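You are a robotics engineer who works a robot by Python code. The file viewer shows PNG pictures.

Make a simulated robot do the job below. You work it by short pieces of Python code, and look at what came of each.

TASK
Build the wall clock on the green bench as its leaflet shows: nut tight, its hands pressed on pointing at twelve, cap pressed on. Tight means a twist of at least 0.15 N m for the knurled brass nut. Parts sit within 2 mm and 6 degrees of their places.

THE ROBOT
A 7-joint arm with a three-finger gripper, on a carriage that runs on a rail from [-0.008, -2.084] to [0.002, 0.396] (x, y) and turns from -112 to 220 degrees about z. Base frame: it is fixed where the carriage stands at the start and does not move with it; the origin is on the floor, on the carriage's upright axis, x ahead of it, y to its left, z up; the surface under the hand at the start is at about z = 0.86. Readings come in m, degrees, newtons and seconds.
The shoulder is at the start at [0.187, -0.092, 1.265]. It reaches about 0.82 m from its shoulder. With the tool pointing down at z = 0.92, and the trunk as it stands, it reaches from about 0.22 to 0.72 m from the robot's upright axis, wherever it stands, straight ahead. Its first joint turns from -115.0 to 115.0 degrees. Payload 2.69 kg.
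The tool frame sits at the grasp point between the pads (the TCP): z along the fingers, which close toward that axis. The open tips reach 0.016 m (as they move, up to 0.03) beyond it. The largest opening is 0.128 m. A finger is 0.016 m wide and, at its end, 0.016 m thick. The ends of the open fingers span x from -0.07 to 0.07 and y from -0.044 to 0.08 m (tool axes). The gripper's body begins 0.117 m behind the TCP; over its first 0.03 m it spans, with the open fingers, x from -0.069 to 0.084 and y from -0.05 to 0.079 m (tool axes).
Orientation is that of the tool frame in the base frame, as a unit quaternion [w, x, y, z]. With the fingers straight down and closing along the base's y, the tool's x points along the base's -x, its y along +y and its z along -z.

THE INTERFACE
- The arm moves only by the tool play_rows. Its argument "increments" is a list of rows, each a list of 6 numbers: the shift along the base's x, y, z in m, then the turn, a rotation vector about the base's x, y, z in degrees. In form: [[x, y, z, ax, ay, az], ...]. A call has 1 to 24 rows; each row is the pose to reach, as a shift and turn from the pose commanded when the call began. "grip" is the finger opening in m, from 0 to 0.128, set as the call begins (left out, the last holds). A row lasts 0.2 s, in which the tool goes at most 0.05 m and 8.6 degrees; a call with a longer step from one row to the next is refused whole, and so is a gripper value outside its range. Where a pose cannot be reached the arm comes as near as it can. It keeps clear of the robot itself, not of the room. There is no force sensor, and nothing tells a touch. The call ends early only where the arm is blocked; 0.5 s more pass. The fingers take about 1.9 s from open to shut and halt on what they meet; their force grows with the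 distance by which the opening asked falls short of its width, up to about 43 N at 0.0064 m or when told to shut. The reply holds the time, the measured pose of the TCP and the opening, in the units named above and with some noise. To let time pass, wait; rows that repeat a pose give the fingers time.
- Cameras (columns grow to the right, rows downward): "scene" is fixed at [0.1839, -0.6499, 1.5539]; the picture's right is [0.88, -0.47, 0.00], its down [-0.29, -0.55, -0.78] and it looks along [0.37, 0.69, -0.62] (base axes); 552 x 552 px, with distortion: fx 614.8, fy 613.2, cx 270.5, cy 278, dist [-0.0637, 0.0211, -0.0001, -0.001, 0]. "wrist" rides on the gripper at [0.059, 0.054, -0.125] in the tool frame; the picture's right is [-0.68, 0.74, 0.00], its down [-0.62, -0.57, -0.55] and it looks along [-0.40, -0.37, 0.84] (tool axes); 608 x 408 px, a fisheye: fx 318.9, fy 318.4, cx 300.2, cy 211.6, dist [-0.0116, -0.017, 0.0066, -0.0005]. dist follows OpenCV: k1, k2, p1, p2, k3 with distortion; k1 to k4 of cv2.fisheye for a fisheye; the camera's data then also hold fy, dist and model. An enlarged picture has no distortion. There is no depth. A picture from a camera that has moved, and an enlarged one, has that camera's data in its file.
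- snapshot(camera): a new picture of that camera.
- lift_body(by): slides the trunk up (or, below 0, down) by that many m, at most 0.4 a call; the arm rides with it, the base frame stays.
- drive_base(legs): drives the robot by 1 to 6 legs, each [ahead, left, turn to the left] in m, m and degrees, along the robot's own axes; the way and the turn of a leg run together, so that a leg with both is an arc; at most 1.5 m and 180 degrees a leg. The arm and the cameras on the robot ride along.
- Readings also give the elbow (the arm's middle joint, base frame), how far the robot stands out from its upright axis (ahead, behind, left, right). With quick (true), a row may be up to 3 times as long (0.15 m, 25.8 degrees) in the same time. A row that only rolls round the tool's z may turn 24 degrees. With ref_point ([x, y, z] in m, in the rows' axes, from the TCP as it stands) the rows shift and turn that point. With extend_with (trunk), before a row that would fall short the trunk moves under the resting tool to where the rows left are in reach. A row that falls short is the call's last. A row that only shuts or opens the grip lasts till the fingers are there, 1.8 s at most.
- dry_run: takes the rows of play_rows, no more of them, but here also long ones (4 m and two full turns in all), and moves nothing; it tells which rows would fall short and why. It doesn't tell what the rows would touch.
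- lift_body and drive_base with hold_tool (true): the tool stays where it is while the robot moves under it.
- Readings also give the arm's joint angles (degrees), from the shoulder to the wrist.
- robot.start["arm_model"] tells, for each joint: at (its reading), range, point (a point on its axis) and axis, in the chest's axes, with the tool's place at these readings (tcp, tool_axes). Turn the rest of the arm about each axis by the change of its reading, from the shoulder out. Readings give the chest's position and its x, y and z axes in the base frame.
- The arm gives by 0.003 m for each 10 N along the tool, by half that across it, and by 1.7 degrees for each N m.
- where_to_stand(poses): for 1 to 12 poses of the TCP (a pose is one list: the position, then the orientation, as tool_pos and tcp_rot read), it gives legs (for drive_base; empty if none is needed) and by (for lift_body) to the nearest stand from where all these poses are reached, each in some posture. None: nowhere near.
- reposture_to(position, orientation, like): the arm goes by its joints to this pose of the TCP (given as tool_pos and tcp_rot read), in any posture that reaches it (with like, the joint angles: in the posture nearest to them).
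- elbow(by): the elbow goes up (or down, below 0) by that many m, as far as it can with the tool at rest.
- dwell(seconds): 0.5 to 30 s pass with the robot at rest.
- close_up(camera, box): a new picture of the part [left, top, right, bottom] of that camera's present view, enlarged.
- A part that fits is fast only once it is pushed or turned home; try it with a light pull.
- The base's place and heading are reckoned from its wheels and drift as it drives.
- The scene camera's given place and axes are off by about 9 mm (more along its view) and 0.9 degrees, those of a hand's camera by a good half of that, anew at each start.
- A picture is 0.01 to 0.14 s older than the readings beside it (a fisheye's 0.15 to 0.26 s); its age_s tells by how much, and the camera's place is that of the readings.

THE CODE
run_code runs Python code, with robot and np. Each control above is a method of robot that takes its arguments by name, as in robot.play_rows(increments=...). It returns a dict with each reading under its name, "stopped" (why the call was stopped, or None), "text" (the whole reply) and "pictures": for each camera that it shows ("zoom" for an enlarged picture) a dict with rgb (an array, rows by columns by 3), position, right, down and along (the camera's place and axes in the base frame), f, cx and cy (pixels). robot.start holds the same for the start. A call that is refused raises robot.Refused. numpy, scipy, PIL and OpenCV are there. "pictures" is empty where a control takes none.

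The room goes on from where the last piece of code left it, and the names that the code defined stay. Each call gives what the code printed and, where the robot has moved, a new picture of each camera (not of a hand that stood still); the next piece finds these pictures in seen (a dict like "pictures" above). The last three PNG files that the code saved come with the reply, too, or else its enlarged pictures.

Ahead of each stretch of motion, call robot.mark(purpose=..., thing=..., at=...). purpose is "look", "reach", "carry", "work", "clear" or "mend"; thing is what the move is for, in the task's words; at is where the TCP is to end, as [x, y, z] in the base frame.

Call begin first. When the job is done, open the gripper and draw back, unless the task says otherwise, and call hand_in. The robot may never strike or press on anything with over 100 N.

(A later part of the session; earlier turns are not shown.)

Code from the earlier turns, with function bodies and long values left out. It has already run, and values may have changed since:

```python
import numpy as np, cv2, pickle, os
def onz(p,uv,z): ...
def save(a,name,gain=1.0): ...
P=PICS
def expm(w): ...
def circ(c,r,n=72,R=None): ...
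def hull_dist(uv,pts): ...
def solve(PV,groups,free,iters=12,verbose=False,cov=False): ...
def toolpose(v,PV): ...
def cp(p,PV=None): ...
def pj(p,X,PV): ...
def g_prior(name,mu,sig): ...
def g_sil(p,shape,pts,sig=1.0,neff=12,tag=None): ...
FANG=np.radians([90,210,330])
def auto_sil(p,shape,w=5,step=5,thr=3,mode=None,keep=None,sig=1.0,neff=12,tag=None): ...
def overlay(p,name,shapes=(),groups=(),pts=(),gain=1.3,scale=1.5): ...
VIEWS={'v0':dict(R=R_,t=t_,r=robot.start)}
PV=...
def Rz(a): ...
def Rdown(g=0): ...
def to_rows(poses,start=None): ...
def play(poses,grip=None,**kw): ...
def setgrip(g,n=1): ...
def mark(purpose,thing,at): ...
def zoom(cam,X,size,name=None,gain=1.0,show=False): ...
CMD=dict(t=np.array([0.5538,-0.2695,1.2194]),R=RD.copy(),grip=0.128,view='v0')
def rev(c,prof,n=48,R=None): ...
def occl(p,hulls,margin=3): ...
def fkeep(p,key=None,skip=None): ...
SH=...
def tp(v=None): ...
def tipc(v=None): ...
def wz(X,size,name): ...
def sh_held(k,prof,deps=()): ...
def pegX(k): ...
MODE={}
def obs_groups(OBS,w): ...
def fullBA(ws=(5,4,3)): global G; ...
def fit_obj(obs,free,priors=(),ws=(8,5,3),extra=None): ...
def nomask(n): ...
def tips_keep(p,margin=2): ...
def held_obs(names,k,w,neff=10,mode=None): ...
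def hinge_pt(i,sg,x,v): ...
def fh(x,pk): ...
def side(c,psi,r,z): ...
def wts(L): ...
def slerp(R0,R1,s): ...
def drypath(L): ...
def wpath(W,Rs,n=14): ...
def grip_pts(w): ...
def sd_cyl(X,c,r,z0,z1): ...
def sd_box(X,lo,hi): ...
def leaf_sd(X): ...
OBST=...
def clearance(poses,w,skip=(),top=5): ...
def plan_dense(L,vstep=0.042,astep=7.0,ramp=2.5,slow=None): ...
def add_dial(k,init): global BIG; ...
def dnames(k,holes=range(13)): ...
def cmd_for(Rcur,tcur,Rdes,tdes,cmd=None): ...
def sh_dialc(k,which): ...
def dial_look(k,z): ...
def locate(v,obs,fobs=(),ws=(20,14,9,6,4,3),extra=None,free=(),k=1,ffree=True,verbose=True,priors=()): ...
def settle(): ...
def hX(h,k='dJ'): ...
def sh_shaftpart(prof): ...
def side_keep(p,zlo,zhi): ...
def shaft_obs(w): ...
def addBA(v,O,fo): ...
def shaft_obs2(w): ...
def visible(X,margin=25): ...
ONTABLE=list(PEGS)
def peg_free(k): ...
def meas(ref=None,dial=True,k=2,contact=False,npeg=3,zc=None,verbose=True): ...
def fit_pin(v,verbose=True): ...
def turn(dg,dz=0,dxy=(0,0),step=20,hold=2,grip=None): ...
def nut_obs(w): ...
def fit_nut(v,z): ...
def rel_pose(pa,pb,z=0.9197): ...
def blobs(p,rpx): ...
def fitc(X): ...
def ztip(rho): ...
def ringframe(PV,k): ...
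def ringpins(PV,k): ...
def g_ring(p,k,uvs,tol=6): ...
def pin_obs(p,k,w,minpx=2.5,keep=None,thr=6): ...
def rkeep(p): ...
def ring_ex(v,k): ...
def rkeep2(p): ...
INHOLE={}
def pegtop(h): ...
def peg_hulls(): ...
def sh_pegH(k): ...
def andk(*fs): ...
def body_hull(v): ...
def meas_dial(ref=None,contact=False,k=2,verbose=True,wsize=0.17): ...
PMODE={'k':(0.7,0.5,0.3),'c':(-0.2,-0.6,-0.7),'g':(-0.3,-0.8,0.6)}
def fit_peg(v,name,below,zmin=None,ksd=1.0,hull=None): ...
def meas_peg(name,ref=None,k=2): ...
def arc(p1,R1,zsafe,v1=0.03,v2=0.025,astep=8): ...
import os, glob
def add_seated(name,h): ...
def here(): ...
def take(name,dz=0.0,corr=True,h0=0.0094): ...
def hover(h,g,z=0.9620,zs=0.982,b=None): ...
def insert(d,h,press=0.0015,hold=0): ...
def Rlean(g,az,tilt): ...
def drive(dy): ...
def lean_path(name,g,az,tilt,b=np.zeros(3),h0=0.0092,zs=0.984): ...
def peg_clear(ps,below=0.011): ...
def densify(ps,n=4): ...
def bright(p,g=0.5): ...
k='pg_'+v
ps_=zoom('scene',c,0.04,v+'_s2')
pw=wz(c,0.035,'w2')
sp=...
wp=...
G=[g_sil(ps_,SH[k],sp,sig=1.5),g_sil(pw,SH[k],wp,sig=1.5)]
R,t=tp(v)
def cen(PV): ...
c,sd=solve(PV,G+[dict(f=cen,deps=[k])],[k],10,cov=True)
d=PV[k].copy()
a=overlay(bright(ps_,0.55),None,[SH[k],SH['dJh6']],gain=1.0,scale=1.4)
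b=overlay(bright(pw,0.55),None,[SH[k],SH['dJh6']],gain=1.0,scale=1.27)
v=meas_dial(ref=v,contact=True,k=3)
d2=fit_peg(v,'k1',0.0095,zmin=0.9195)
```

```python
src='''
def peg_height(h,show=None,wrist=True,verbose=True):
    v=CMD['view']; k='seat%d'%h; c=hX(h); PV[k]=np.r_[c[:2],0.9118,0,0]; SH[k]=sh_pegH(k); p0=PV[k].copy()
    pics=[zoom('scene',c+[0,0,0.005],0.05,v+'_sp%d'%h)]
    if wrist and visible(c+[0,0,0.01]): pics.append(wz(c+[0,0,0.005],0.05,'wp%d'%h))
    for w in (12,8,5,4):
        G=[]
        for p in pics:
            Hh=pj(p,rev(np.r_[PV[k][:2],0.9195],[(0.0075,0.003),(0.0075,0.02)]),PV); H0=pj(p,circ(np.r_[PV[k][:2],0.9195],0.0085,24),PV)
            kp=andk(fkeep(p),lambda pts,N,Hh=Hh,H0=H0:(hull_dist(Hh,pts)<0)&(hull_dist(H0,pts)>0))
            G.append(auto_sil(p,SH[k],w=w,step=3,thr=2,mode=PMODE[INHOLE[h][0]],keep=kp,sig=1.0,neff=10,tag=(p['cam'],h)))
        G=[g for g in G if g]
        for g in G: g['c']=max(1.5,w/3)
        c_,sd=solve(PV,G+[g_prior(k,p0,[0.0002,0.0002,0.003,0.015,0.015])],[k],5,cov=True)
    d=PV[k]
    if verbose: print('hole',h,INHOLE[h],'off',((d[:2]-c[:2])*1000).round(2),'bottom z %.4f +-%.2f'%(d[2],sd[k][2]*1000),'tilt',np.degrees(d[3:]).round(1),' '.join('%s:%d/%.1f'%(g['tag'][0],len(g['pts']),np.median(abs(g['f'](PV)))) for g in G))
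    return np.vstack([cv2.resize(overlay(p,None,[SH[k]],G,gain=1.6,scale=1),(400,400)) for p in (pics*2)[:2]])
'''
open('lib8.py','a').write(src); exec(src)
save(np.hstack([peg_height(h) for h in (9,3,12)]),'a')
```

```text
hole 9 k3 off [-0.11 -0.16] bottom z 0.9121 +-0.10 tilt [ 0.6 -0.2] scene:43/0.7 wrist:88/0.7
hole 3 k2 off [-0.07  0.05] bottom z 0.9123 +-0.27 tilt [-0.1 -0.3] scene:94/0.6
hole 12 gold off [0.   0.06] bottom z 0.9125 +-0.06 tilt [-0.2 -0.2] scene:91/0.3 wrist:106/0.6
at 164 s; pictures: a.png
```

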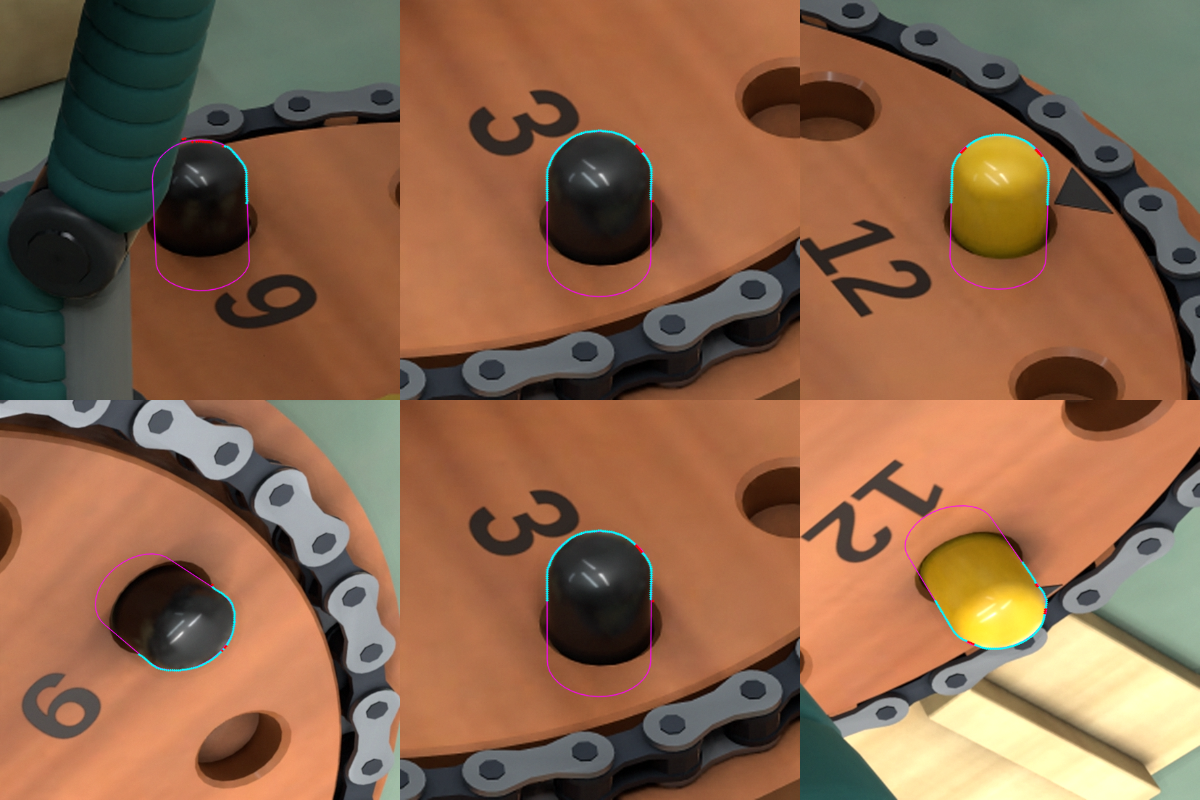

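```python
src='''
def densify(ps,n=4):
    L=[here()]+list(ps); return [(a[0]+(b[0]-a[0])*s,b[1]) for a,b in zip(L[:-1],L[1:]) for s in np.arange(1,n+1)/n]
def peg_clear(ps,below=0.011):
    out={}
    for i,(t,R) in enumerate(densify(ps)):
        X=circ(t+R[:,2]*(0.0283+below),0.007,12)
        for k,f in OBST.items():
            dd=f(X).min()
            if k not in out or dd<out[k][0]: out[k]=(dd,i/4)
    return [(k,round(float(d)*1000,1),i) for k,(d,i) in sorted(out.items(),key=lambda a:a[1][0])[:8]]
def mid_clear(ps,w,held):
    """least clearance away from the path's two ends"""
    D=densify(ps); a,b=CMD['t'],ps[-1][0]; gp=grip_pts(w); best=(1,None)
    if held: gp=np.vstack([gp,circ([0,0,0.0283+0.011],0.007,12)])
    for t,R in D:
        if min(np.linalg.norm((t-a)[:2]),np.linalg.norm((t-b)[:2]))<0.002: continue
        X=gp@R.T+t
        for k,f in OBST.items():
            dd=f(X).min()
            if dd<best[0]: best=(dd,k)
    return best
def safe_arc(p1,R1,w,held,need=0.007,z0=0.975):
    for zs in np.arange(z0,1.02,0.004):
        ps=arc(p1,R1,zs); m=mid_clear(ps,w,held)
        if m[0]>need: break
    dr=robot.dry_run(increments=to_rows(ps))['text']
    print('  arc z %.3f rows %d clear %.1f %s ends %s %s'%(zs,len(ps),m[0]*1000,m[1],clearance([ps[-1]],w,top=3),dr[:200]))
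    assert m[0]>0.004 and dr.startswith('every')
    return ps
def fetch(name,g,h,g2,release=True,what='cream peg'):
    if release:
        mark('clear','peg in its hole',np.r_[CMD['t'][:2],0.975]); setgrip(0.023)
    t1=np.r_[PV[name][:2],0.8985]; mark('reach',what,t1)
    ob=OBST.pop(name); ps=safe_arc(t1,Rdown(g),0.023,False); OBST[name]=ob
    play(ps+[ps[-1]])
    v=meas_peg(name,ref=None,k=2.5); os.replace('o1.png','o0.png')
    e=tipc()-np.r_[PV[name][:2],PV['ztab'][0]+0.0092]
    assert np.abs(e).max()<0.0035
    if e[2]>0.001 or e[2]<-0.0012 or np.linalg.norm(e[:2])>0.0025: play([(CMD['t']-e,CMD['R'].copy())]); e=e*0
    r=take(name,corr=False); assert 0.0115<r['width']<0.0148
    t1,R1=hover(h,g2,b=np.zeros(3),z=0.9625); mark('carry','%s to hole %d'%(what,h),np.r_[t1[:2],0.949])
    ps=safe_arc(t1,R1,0.013,True,z0=0.979)
    play(ps+[ps[-1]]*2)
    v=meas_dial(ref=None,k=2.5); d=fit_peg(v,name,0.0103+e[2])
    print('peg-hole',((d[:3]-hX(h))*1000).round(2),'tip-hole',((tipc(v)-hX(h))*1000).round(2))
    return d
def seat(name,h,d):
    below=tipc()[2]-d[2]
    mark('work','press cream peg into hole %d'%h,np.r_[hX(h)[:2],0.949])
    insert(d,h,0.0013,hold=1)
    v=meas_dial(ref=None,contact=True,k=3)
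    zb=tipc(v)[2]-below; print('  seated bottom %.4f'%zb)
    assert zb<0.9129
    add_seated(name,h)
'''
open('lib8.py','a').write(src); exec(src)
add_seated('k1',6)
d=fetch('c1',-5,8,-15)
```

```text
v92 t=164.6 stop: None cmd [0.4338 0.0096 0.9493] read-cmd [ 0.8 -0.1  0. ] cam-cmd [ 0.6  0.4 -0.2] rot [-0.03 -0.26  0.13] w 0.0234 q [37.6, 4.2, 38.4, 117.3, -6.9, 28.1, -34.3] chest [0.001, 0.3284, 1.2247]
  arc z 0.983 rows 17 clear 10.7 p6 ends [('table', 9.4, 0), ('c2', 43.9, 0), ('c3', 116.8, 0)] every row is in reach
v93 t=168.4 stop: None cmd [0.7154 0.3885 0.8985] read-cmd [-1.3 -1.6  0.2] cam-cmd [ 0.5 -0.5  0.3] rot [0.23 0.16 0.03] w 0.0234 q [-1.1, -5.3, 73.7, 48.3, -18.4, 68.5, -7.7] chest [0.0011, 0.3283, 1.2246]
v93 tip [0.7155 0.3894 0.8683] bias [ 0.28  1.01 -1.01] [-0.13  0.47  0.04] tip-peg [0.  0.9 8.5] | c2:101/1.4 c3:100/0.3 0:36/0.3 1:39/0.3 2:44/0.4 0:6/0.6 1:65/0.3 2:58/0.6 c1:158/0.6
v94 t=169.6 stop: None cmd [0.7154 0.3885 0.8985] read-cmd [-1.4 -1.5  0.2] cam-cmd [ 0.5 -0.3  0.2] rot [0.23 0.13 0.04] w 0.0132 q [-1.1, -5.3, 73.6, 48.4, -18.4, 68.4, -7.6] chest [0.001, 0.3284, 1.2246]
  arc z 0.979 rows 14 clear 9.5 p9 ends [('dial', 13.3, 0), ('p9', 17.7, 0), ('puck', 27.8, 0)] every row is in reach
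v95 t=172.9 stop: None cmd [0.4701 0.0714 0.9625] read-cmd [-0.6 -1.1  0.5] cam-cmd [1.3 0.4 1.1] rot [ 0.17 -0.15  0.11] w 0.012 q [33.3, -1.9, 35.4, 119.2, -7.2, 29.7, -24.4] chest [0.0007, 0.3283, 1.2246]
v95 tip [0.4703 0.0726 0.9343] bias [0.23 1.03 0.01] [0.25 0.19 0.22] dial [0.5053 0.0095 0.919 ] [-0.41  0.01  0.02] ring [-0.5  0.5] | 0:40/0.6 2:52/0.3 0:5/1.0 1:52/0.8 2:56/0.8 scene:80/0.1 wrist:56/0.1 out:86/0.1 all:124/0.1
  peg bottom [0.4701 0.0724 0.925 ] tilt [0.7 0.3] below tips 9.4 sd [0.07 0.08 0.06] wf:45/0.2 sf:37/0.1
peg-hole [-0.03  0.99  5.93] tip-hole [ 0.14  1.15 15.3 ]
at 173 s; pictures: scene, wrist, o0.png, o1.png
```

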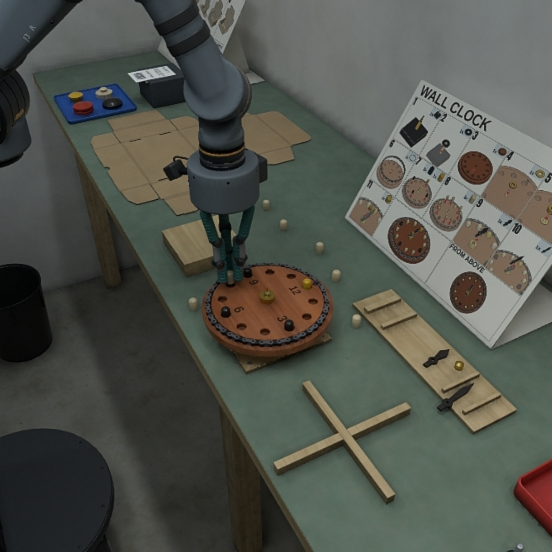

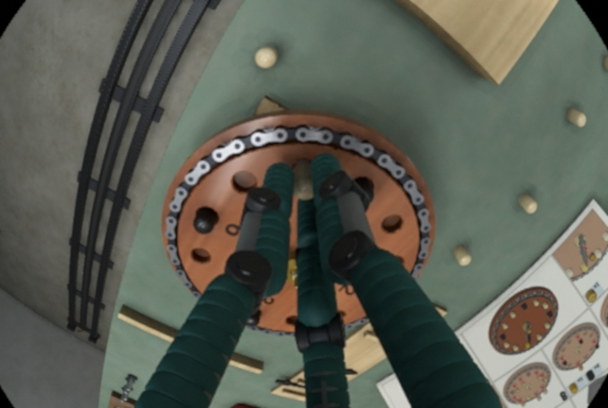

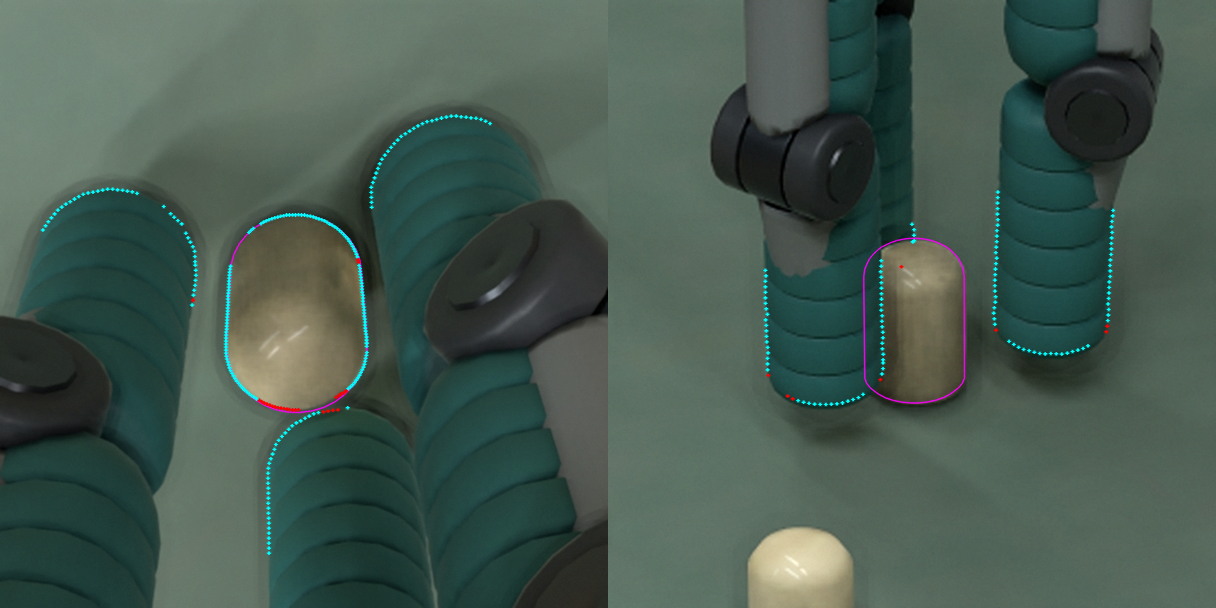

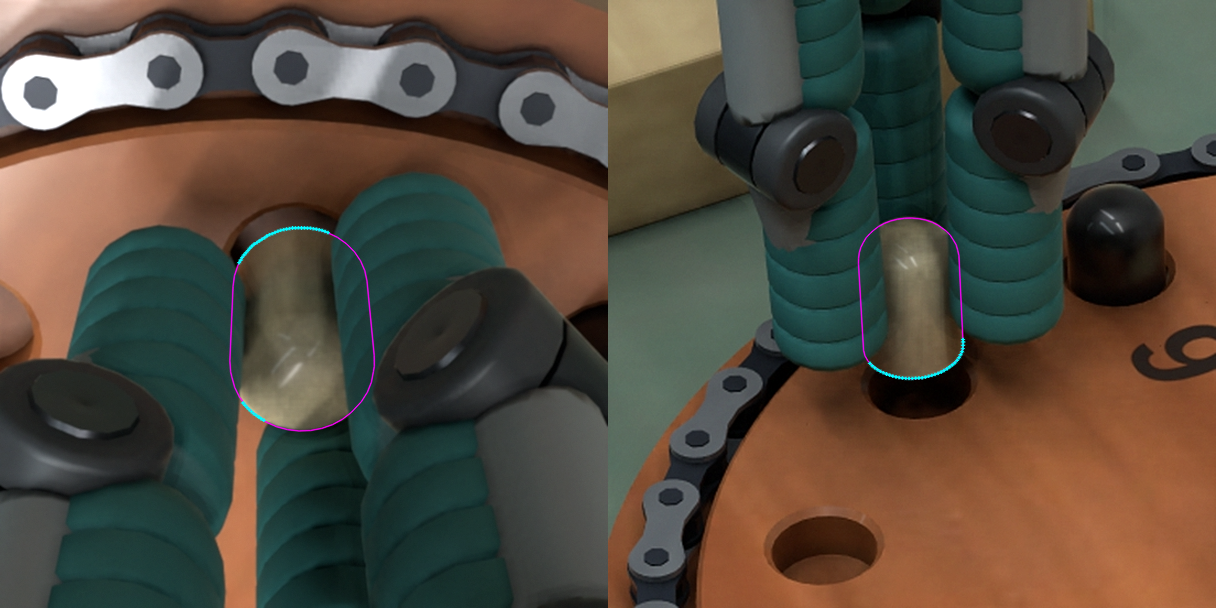

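```python
seat('c1',8,d)
d=fetch('c2',-10,10,-10)
```

```text
v96 t=174.0 stop: None cmd [0.4702 0.0704 0.9479] read-cmd [ 0.  -0.7  1.6] cam-cmd [ 0. -0.  2.] rot [ 0.07 -0.3   0.14] w 0.012 q [33.4, -1.8, 37.7, 119.4, -6.3, 26.6, -23.9] chest [0.0014, 0.3269, 1.2253]
v96 tip [0.4692 0.0707 0.9202] bias [-1.13  0.35  0.75] [-0.15 -0.39  0.42] dial [0.5051 0.0095 0.9191] [-0.03 -0.04  0.01] ring [-0.6  0.5] | 0:40/0.8 2:51/1.0 0:5/1.1 1:52/0.9 2:53/0.7 scene:80/0.3 wrist:54/0.5 out:86/0.2 all:121/0.8
  seated bottom 0.9108
v97 t=174.8 stop: None cmd [0.4702 0.0704 0.9479] read-cmd [ 1.1 -0.3  1.7] cam-cmd [-0.7  0.4  2. ] rot [ 0.07 -0.3   0.08] w 0.0233 q [33.4, -1.7, 37.7, 119.3, -6.3, 26.6, -23.8] chest [0.0016, 0.3268, 1.2252]
  arc z 0.983 rows 14 clear 8.9 p8 ends [('table', 9.4, 0), ('c3', 55.4, 0), ('riser', 76.8, 0)] every row is in reach
v98 t=178.0 stop: None cmd [0.6668 0.3291 0.8985] read-cmd [ 1.2 -0.1  0.3] cam-cmd [1.8 1.5 1.7] rot [ 0.35 -0.25  0.09] w 0.0237 q [5.9, -8.0, 61.7, 76.5, -12.2, 48.5, -1.0] chest [0.0006, 0.3272, 1.2251]
v98 tip [0.6681 0.3313 0.8691] bias [ 1.25  2.1  -0.02] [0.11 0.05 0.14] tip-peg [1.2 2.2 9.3] | c5:46/0.2 c8:64/0.4 0:16/0.4 1:39/0.4 2:45/0.4 0:28/0.2 1:60/0.3 2:63/0.3 c2:168/0.4
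v99 t=179.2 stop: None cmd [0.6668 0.3291 0.8985] read-cmd [ 1.3 -0.   0.2] cam-cmd [1.9 1.6 1.5] rot [ 0.35 -0.26  0.1 ] w 0.0133 q [5.9, -8.0, 61.7, 76.5, -12.2, 48.5, -1.0] chest [0.0006, 0.3273, 1.2251]
  arc z 0.979 rows 12 clear 10.3 p9 ends [('p9', 10.5, 0), ('dial', 13.3, 0), ('puck', 27.8, 0)] every row is in reach
v100 t=182.1 stop: None cmd [0.5407 0.0712 0.9625] read-cmd [-0.3 -1.  -0.3] cam-cmd [-1.1  0.2  1.1] rot [ 0.01 -0.24  0.1 ] w 0.0133 q [28.8, -0.9, 43.0, 101.0, -10.8, 41.8, -28.9] chest [0.0005, 0.3272, 1.2251]
v100 tip [0.5402 0.0716 0.9334] bias [-0.5   0.36 -0.93] [0.14 0.04 0.24] dial [0.5051 0.0095 0.919 ] [-0.08  0.01  0.02] ring [-0.4  0.9] | 0:41/0.4 2:52/0.3 0:10/0.2 1:59/0.4 2:56/0.3 scene:86/0.1 wrist:34/0.1 out:86/0.1 all:80/0.3
  peg bottom [0.5401 0.0717 0.9234] tilt [0.8 0.1] below tips 10.0 sd [0.07 0.08 0.06] wf:45/0.2 sf:39/0.1
peg-hole [-0.68  0.61  4.37] tip-hole [-0.65  0.53 14.36]
at 182 s; pictures: scene, wrist, o0.png, o1.png
```

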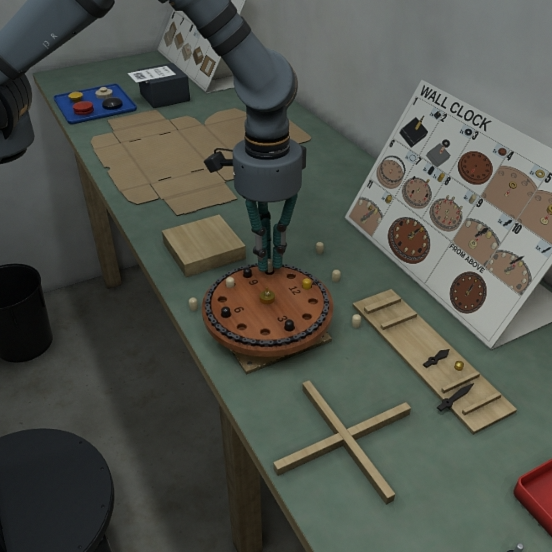

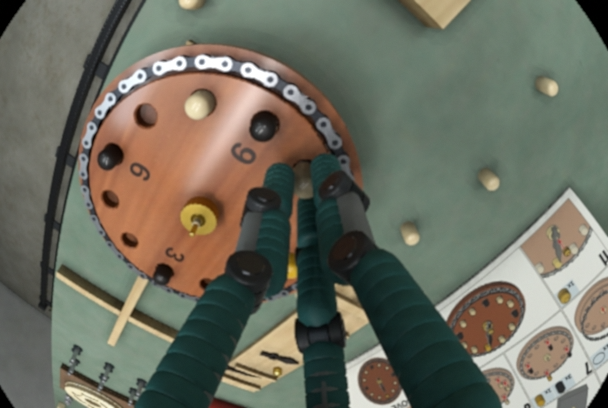

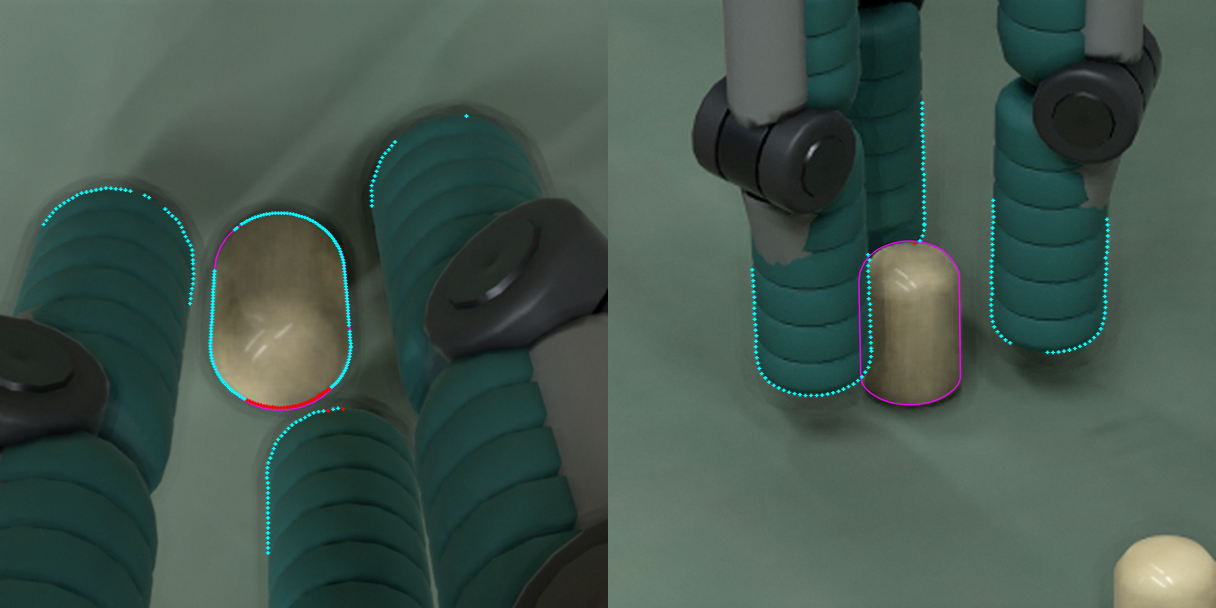

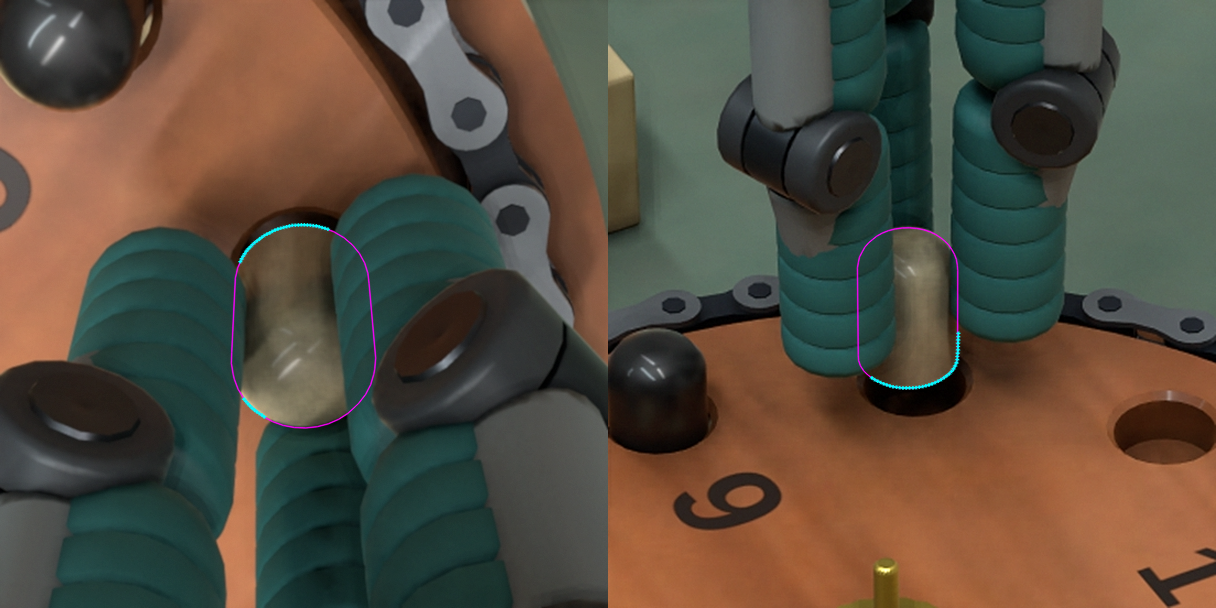

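```python
save(np.hstack([peg_height(h) for h in (8,6,9)]),'a')
seat('c2',10,d)
d=fetch('c3',-15,11,-15)
```

```text
hole 8 c1 off [-0.05 -0.07] bottom z 0.9124 +-0.06 tilt [ 0.5 -0.3] scene:89/0.4 wrist:80/0.3
hole 6 k1 off [-0.06 -0.13] bottom z 0.9123 +-0.05 tilt [ 0.7 -0.3] scene:91/0.5 wrist:89/0.4
hole 9 k3 off [-0.06 -0.01] bottom z 0.9129 +-0.07 tilt [ 0.3 -0.2] scene:71/0.7 wrist:80/0.9
v101 t=183.2 stop: None cmd [0.5414 0.0706 0.9495] read-cmd [-0.8  0.   1.2] cam-cmd [-0.9  0.5  1.1] rot [-0.08 -0.31  0.08] w 0.0133 q [28.6, -0.8, 44.9, 100.9, -10.2, 39.7, -28.3] chest [-0.0001, 0.3276, 1.2239]
v101 tip [0.5413 0.0716 0.922 ] bias [-0.02  1.08  0.75] [-0.01  0.06  0.24] dial [0.5053 0.0097 0.919 ] [-0.01 -0.03  0.05] ring [-0.4  0.9] | 0:40/0.6 2:52/0.3 0:10/0.6 1:56/0.3 2:55/0.4 scene:84/0.2 wrist:32/0.1 out:86/0.3 all:78/0.3
  seated bottom 0.9120
v102 t=184.0 stop: None cmd [0.5414 0.0706 0.9495] read-cmd [-0.1  0.9 -1. ] cam-cmd [-0.5  2.3  0.2] rot [ 0.14 -0.29  0.08] w 0.0231 q [28.6, -0.8, 44.9, 101.0, -10.1, 39.6, -28.2] chest [0.001, 0.3274, 1.2242]
  arc z 0.983 rows 11 clear 11.0 p9 ends [('table', 9.4, 0), ('c4', 67.4, 0), ('riser', 72.5, 0)] every row is in reach
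v103 t=186.5 stop: None cmd [0.6631 0.2472 0.8985] read-cmd [2.2 0.5 1.5] cam-cmd [1.  2.  0.9] rot [ 0.13 -0.13  0.11] w 0.0231 q [11.0, -4.7, 62.0, 75.9, -12.7, 49.3, -4.6] chest [0.0011, 0.3273, 1.2242]
v103 tip [0.6642 0.25   0.87  ] bias [1.41 3.04 0.76] [-0.39  0.69  0.19] tip-peg [ 1.1  2.8 10.2] | c8:71/0.4 c6:66/0.5 0:38/0.3 1:40/0.3 2:50/0.3 0:30/0.2 1:60/0.4 2:55/0.4 c3:70/0.7
v104 t=187.1 stop: None cmd [0.6621 0.2444 0.8975] read-cmd [1.3 0.8 0.1] cam-cmd [-0.3  2.2 -0.7] rot [ 0.23 -0.12 -0.03] w 0.0231 q [11.3, -4.6, 62.0, 76.5, -12.4, 48.5, -4.7] chest [0.001, 0.3272, 1.2242]
v105 t=188.2 stop: None cmd [0.6621 0.2444 0.8975] read-cmd [1.2 0.8 0.1] cam-cmd [-0.3  2.2 -0.7] rot [ 0.23 -0.12 -0.03] w 0.0132 q [11.3, -4.6, 62.0, 76.5, -12.4, 48.5, -4.7] chest [0.001, 0.3274, 1.2242]
  arc z 0.979 rows 10 clear 11.4 dial ends [('p12', 11.5, 0), ('dial', 13.3, 0), ('p10', 17.2, 0)] every row is in reach
v106 t=190.7 stop: None cmd [0.5669 0.0453 0.9625] read-cmd [ 0.3 -2.2 -0.7] cam-cmd [-1.2 -0.7 -0.3] rot [ 0.23 -0.12  0.09] w 0.0045 q [28.1, 1.7, 48.7, 88.2, -13.0, 50.3, -28.3] chest [0.0009, 0.3273, 1.2242]
v106 tip [0.567  0.0449 0.9334] bias [ 0.09 -0.53 -1.96] [ 0.39 -0.02  0.18] dial [0.5052 0.0097 0.919 ] [0.02 0.01 0.02] ring [-0.4  0.8] | 0:41/0.3 2:43/0.3 1:54/0.4 2:56/0.2 scene:84/0.1 wrist:36/0.1 out:86/0.1 all:58/0.1
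  peg bottom [0.567  0.045  0.9231] tilt [ 0.4 -0. ] below tips 10.3 sd [0.57 0.57 2.  ] 
peg-hole [ 0.16 -0.28  4.09] tip-hole [ 0.16 -0.35 14.39]
at 191 s; pictures: scene, wrist, a.png, o0.png, o1.png
```

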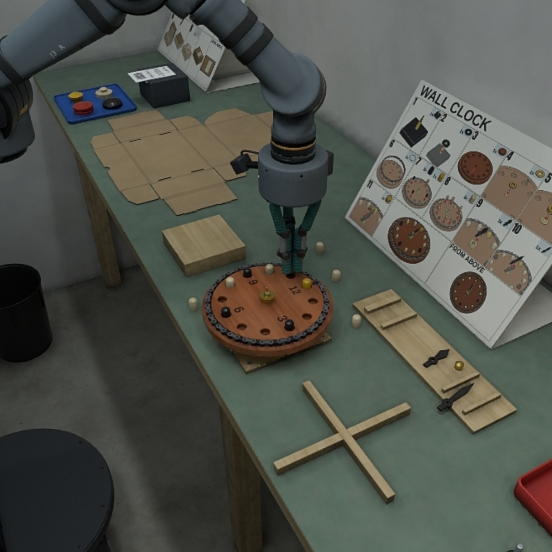

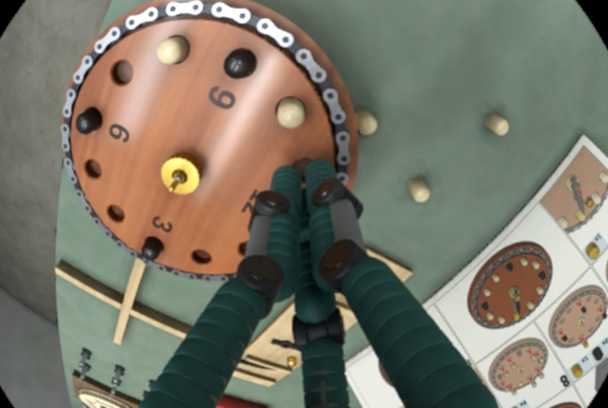

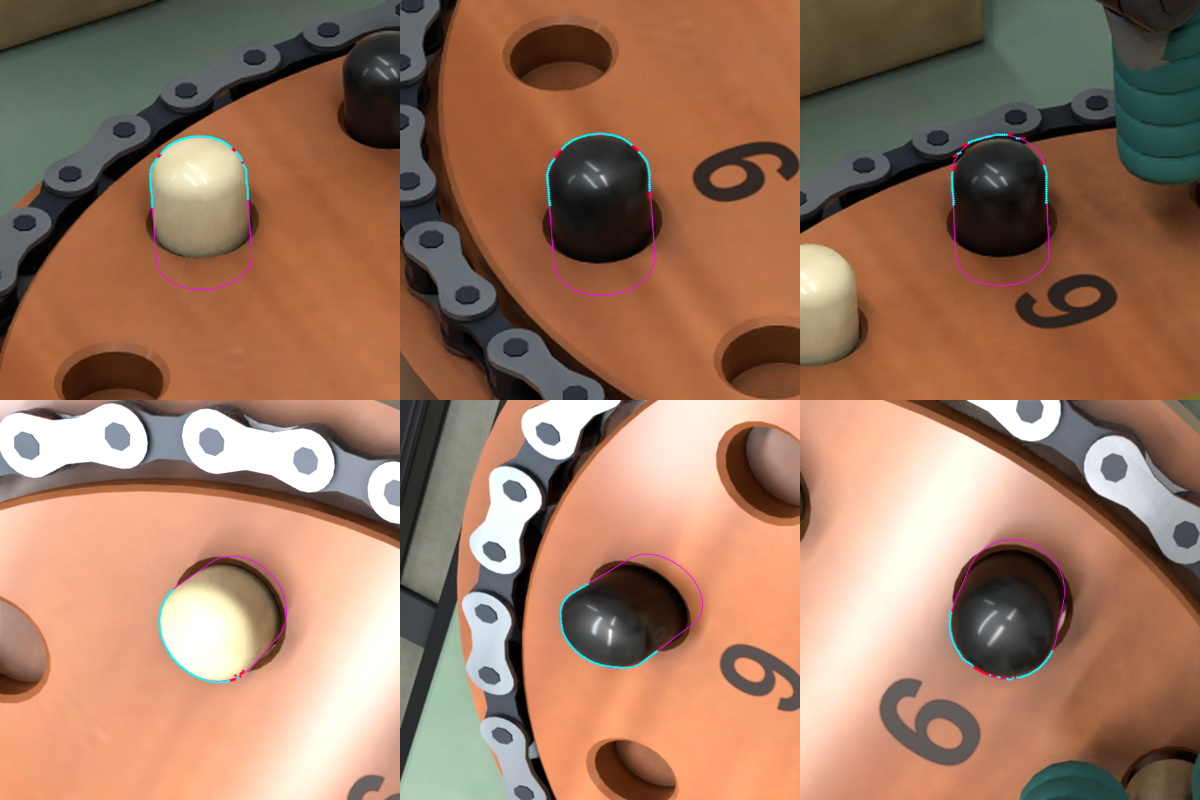

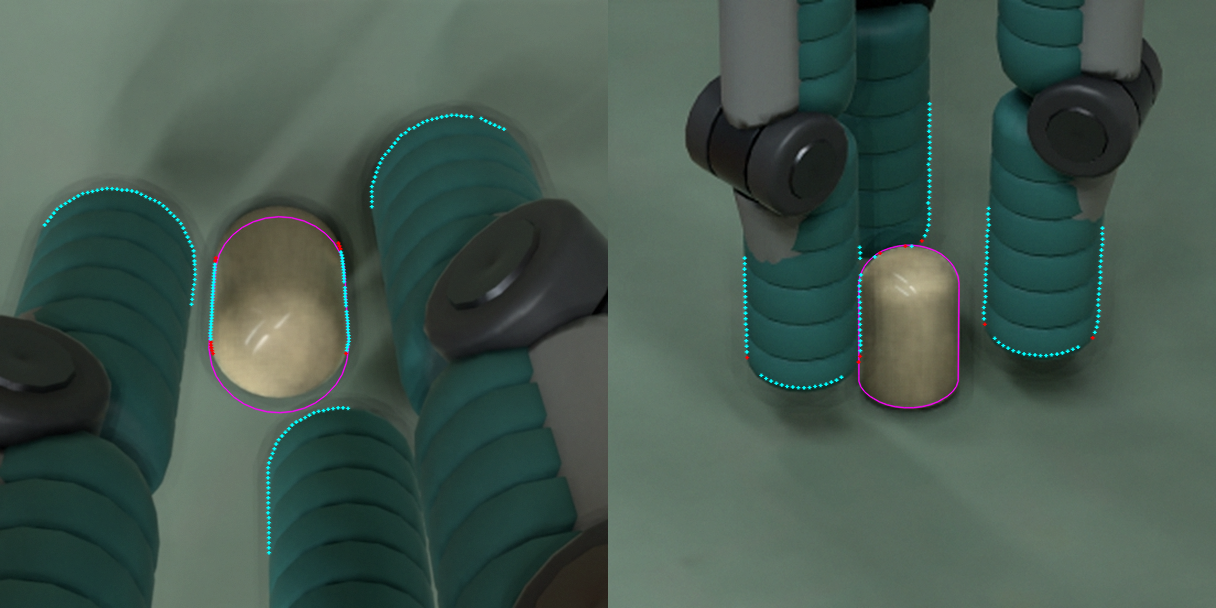

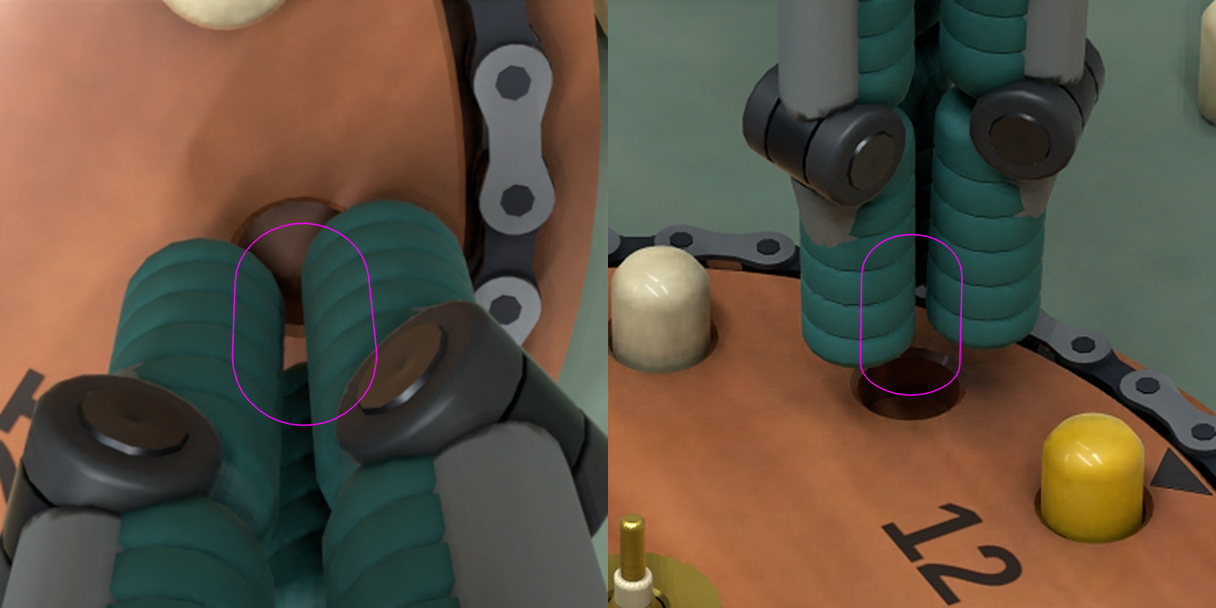

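```python
v=CMD['view']; w=VIEWS[v]['w']
X=onz(cp(w),(367,122),0.868); print(X)
pw=wz(X,0.07,'c3'); ps_=zoom('scene',X,0.12,v+'_sc3')
save(pw,'a',1.4); save(ps_,'b',1.5)
a=overlay(w,None,[SH[k] for k in ONTABLE],scale=2); save(a,'c')
```

```text
[0.5976 0.0818 0.868 ]
at 191 s; pictures: a.png, b.png, c.png
```

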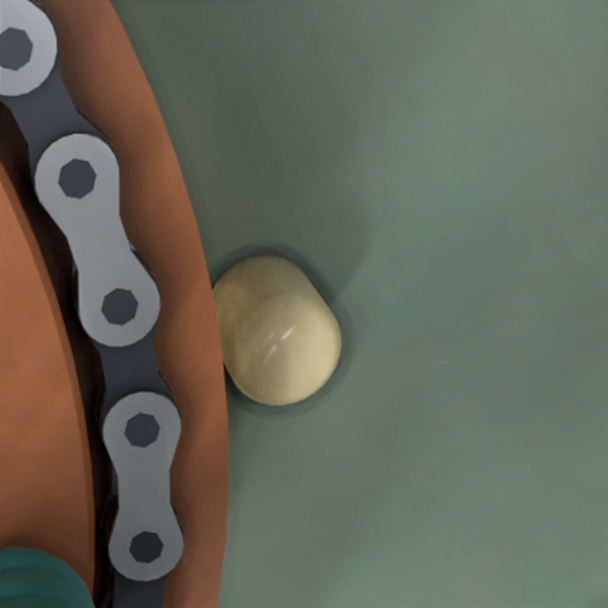

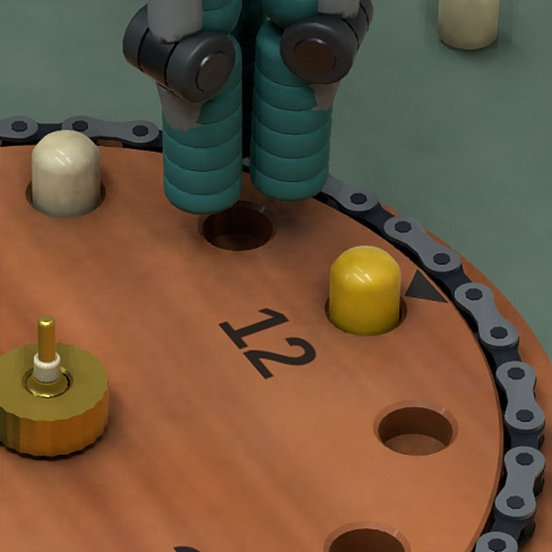

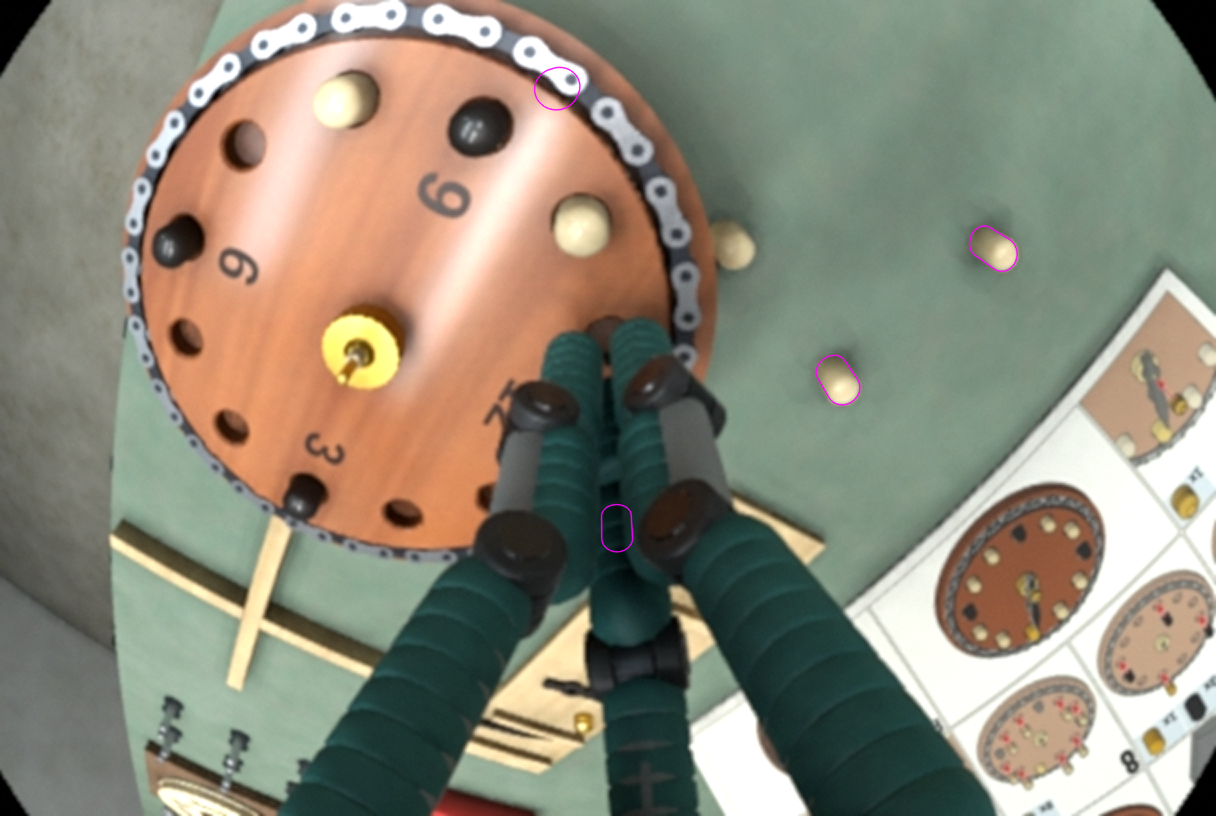

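```python
PV['c3']=np.array([0.5976,0.0818]); ONTABLE.append('c3')
def rimkeep(p):
    return occl(p,[SH['dJall'][0](PV)],4)
for w_ in (25,15,8,5):
    G=[auto_sil(pw,SH['c3'],w=w_,step=3,thr=2,mode=MODE['c3'],keep=rimkeep(pw),sig=1.0,neff=12,tag=('w','c3'))]; G[0]['c']=w_/2
    c,sd=solve(PV,G,['c3'],6,cov=True)
print(PV['c3'],sd['c3'],np.median(abs(G[0]['f'](PV))),'r',np.linalg.norm(PV['c3']-PV['dJ'][:2]),'az',np.degrees(np.arctan2(*(PV['c3']-PV['dJ'][:2])[::-1])))
save(overlay(pw,None,[SH['c3'],SH['dJall']],G,gain=1.4,scale=1.2),'a')
def knuckle(i,rho,zt,s):
    e=np.array([np.cos(FANG[i]),np.sin(FANG[i]),0]); ez=np.array([0,0,1.]); tq=np.cross(ez,e)
    c=(rho+s[0])*e+(zt-s[1])*ez
    return rev(c,[(s[2],-s[3]),(s[2],s[3])],24,np.c_[ez,e,tq])
def sh_kn(i,v):
    def fn(PV):
        R,t=toolpose(v,PV); f=PV['f_'+v]; return knuckle(i,f[0],f[1],PV['knS'])@R.T+t
    return fn,['knS']
PV['knS']=np.array([0.007,0.038,0.0075,0.009])
save(np.hstack([overlay(P[vv+'_sf'],None,[sh_kn(i,vv) for i in range(3)],gain=1.8,scale=1.3) for vv in ('v98','v74')]),'b')
```

```text
[0.5963 0.0814] [0.0001 0.    ] 0.44735347714526696 r 0.11591951601149263 az 38.21769283194301
at 191 s; pictures: a.png, b.png
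```

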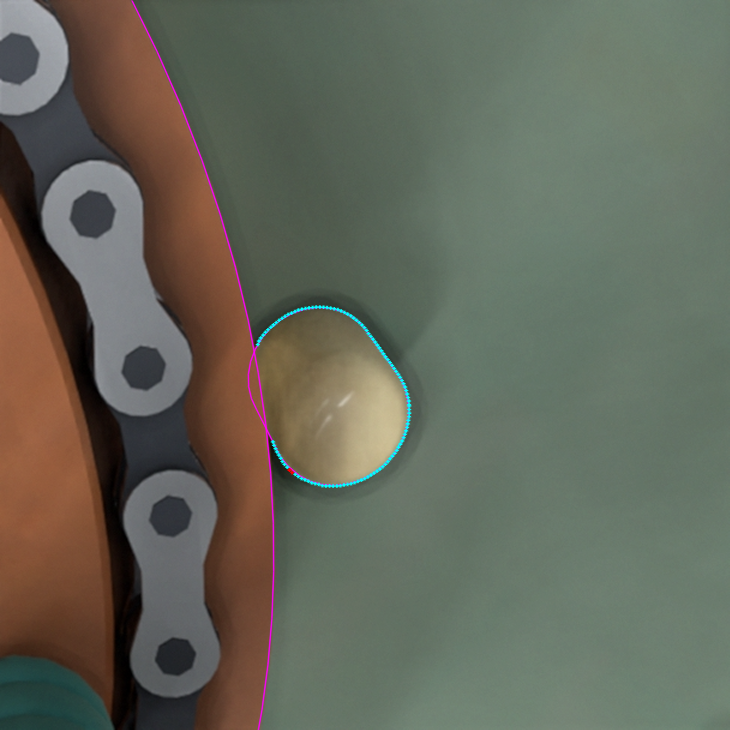

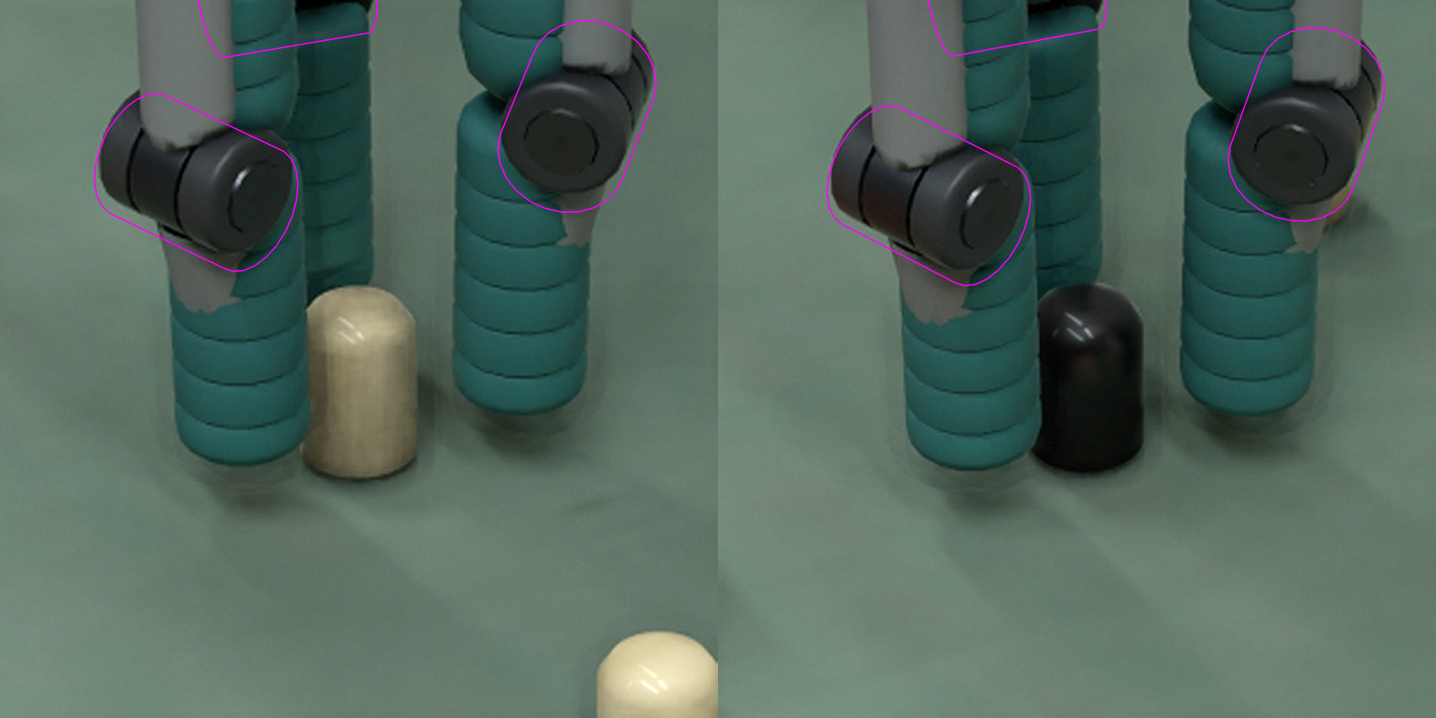

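```python
ims=[]
for vv in ('v83','v94','v99','v105'):
    a=VIEWS[vv]['w']['rgb'][135:235,255:355]; ims.append(cv2.resize((255*(a/255.)**0.7).astype(np.uint8),(400,400),interpolation=cv2.INTER_CUBIC))
save(np.hstack(ims),'a')
PV['knS']=np.array([0.007,0.040,0.0075,0.009])
src='''
def fine_pts(w,body=True):
    rho=w/2+0.008; zt=ztip(rho); L=[]; ez=np.array([0,0,1.])
    for i in range(3):
        e=np.array([np.cos(FANG[i]),np.sin(FANG[i]),0])
        L.append(rev(rho*e+zt*ez,[(0.0052,0),(0.0072,-0.0008)]+[(0.008,-z) for z in np.arange(0.0028,0.037,0.003)],20))
        L.append(rev((rho+0.006)*e+zt*ez,[(0.006,-z) for z in (0.028,0.032)],12))
        tq=np.cross(ez,e); c=(rho+0.007)*e+(zt-0.040)*ez
        L.append(rev(c,[(0.0075,z) for z in (-0.009,-0.0045,0,0.0045,0.009)],16,np.c_[ez,e,tq]))
        for z in np.arange(0.045,0.08,0.005):
            L.append(circ((rho+0.001)*e+(zt-z)*ez,0.008,12)); L.append(circ((rho+0.008)*e+(zt-z)*ez,0.006,12))
        L.append(rev((rho+0.007)*e+(zt-0.08)*ez,[(0.0095,z) for z in (-0.011,0,0.011)],12,np.c_[ez,e,tq]))
        for s in (0.2,0.4,0.6,0.8,1): L.append(circ(((1-s)*(rho+0.005)+s*0.034)*e+((1-s)*(zt-0.08)-s*0.117)*ez,0.012,10))
    if body:
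        L.append(rev([0,0,0],[(0.054,-z) for z in (0.117,0.14,0.165,0.19)]+[(0.045,-z) for z in (0.21,0.25,0.28)],16))
        L.append(np.array([[0.063+a,0.058+b,-0.135+c] for a in(-.022,.022) for b in(-.022,.022) for c in(-.022,.022)]))
    return np.vstack(L)
def dial_sd(X):
    r=np.hypot(X[:,0]-PV['dJ'][0],X[:,1]-PV['dJ'][1]); z=X[:,2]
    def box(r1,z0,z1):
        a=r-r1; b=np.maximum(z0-z,z-z1); return np.hypot(np.maximum(a,0),np.maximum(b,0))+np.minimum(np.maximum(a,b),0)
    return np.minimum(box(0.1033,0.900,0.912),box(0.1005,0.912,0.9202))
def peg_sd(c,z0):
    def f(X):
        r=np.hypot(X[:,0]-c[0],X[:,1]-c[1]); a=r-0.003; b=X[:,2]-(z0+0.0162)
        return np.hypot(np.maximum(a,0),np.maximum(b,0))+np.minimum(np.maximum(a,b),0)-0.004
    return f
def fclear(poses,w,skip=(),top=5):
    gp=fine_pts(w); out={}
    for i,(t,R) in enumerate(poses):
        X=gp@R.T+t
        for k,f in OBST.items():
            if k in skip: continue
            d=f(X).min()
            if k not in out or d<out[k][0]: out[k]=(d,i)
    return [(k,round(float(d)*1000,1),i) for k,(d,i) in sorted(out.items(),key=lambda a:a[1][0])[:top]]
def Rlean(g,az,tilt): return expm(Rz(az)@[0,-1,0]*np.radians(tilt))@Rdown(g)
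'''
open('lib8.py','a').write(src); exec(src)
OBST['dial']=dial_sd
for k_ in ONTABLE: OBST[k_]=peg_sd(PV[k_].copy(),PV['ztab'][0])
az=38.2
for w_ in (0.021,0.023):
  for tl in (12,15,17,19,21,23):
    R=Rlean(az-90,az+180,tl); n=R[:,2]; tip=np.r_[PV['c3'],PV['ztab'][0]+0.0095]+Rz(az)@[-0.001,0,0]
    t=tip-n*ztip(w_/2+0.008)
    print(w_,tl,fclear([(t-n*s,R) for s in np.arange(0,0.07,0.003)],w_))
```

```text
0.021 12 [('dial', -1.4, 0), ('c3', 2.9, 0), ('plate', 4.1, 0), ('table', 4.8, 0), ('p10', 26.1, 0)]
0.021 15 [('dial', 0.6, 0), ('c3', 2.9, 0), ('table', 3.5, 0), ('plate', 4.5, 0), ('p10', 27.1, 0)]
0.021 17 [('dial', 1.9, 0), ('table', 2.8, 0), ('c3', 2.9, 0), ('plate', 4.9, 0), ('p10', 27.4, 0)]
0.021 19 [('table', 2.0, 0), ('c3', 2.8, 0), ('dial', 3.3, 0), ('plate', 5.2, 0), ('p10', 27.6, 0)]
0.021 21 [('table', 1.2, 0), ('c3', 2.8, 0), ('dial', 4.7, 0), ('plate', 5.5, 0), ('p10', 27.9, 0)]
0.021 23 [('table', 0.4, 0), ('c3', 2.7, 0), ('plate', 5.7, 0), ('dial', 6.1, 0), ('p10', 28.2, 0)]
0.023 12 [('dial', -1.7, 0), ('c3', 3.8, 0), ('plate', 3.9, 0), ('table', 4.5, 0), ('p10', 25.6, 0)]
0.023 15 [('dial', 0.3, 0), ('table', 3.3, 0), ('c3', 3.8, 0), ('plate', 4.4, 0), ('p10', 26.5, 0)]
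0.023 17 [('dial', 1.7, 0), ('table', 2.5, 0), ('c3', 3.8, 0), ('plate', 4.6, 0), ('p10', 26.7, 0)]
0.023 19 [('table', 1.6, 0), ('dial', 3.0, 0), ('c3', 3.8, 0), ('plate', 4.9, 0), ('p10', 27.0, 0)]
0.023 21 [('table', 0.8, 0), ('c3', 3.7, 0), ('dial', 4.4, 0), ('plate', 5.2, 0), ('p10', 27.3, 0)]
0.023 23 [('table', -0.0, 0), ('c3', 3.6, 0), ('plate', 5.5, 0), ('dial', 5.8, 0), ('p10', 27.6, 0)]
at 191 s; pictures: a.png
```

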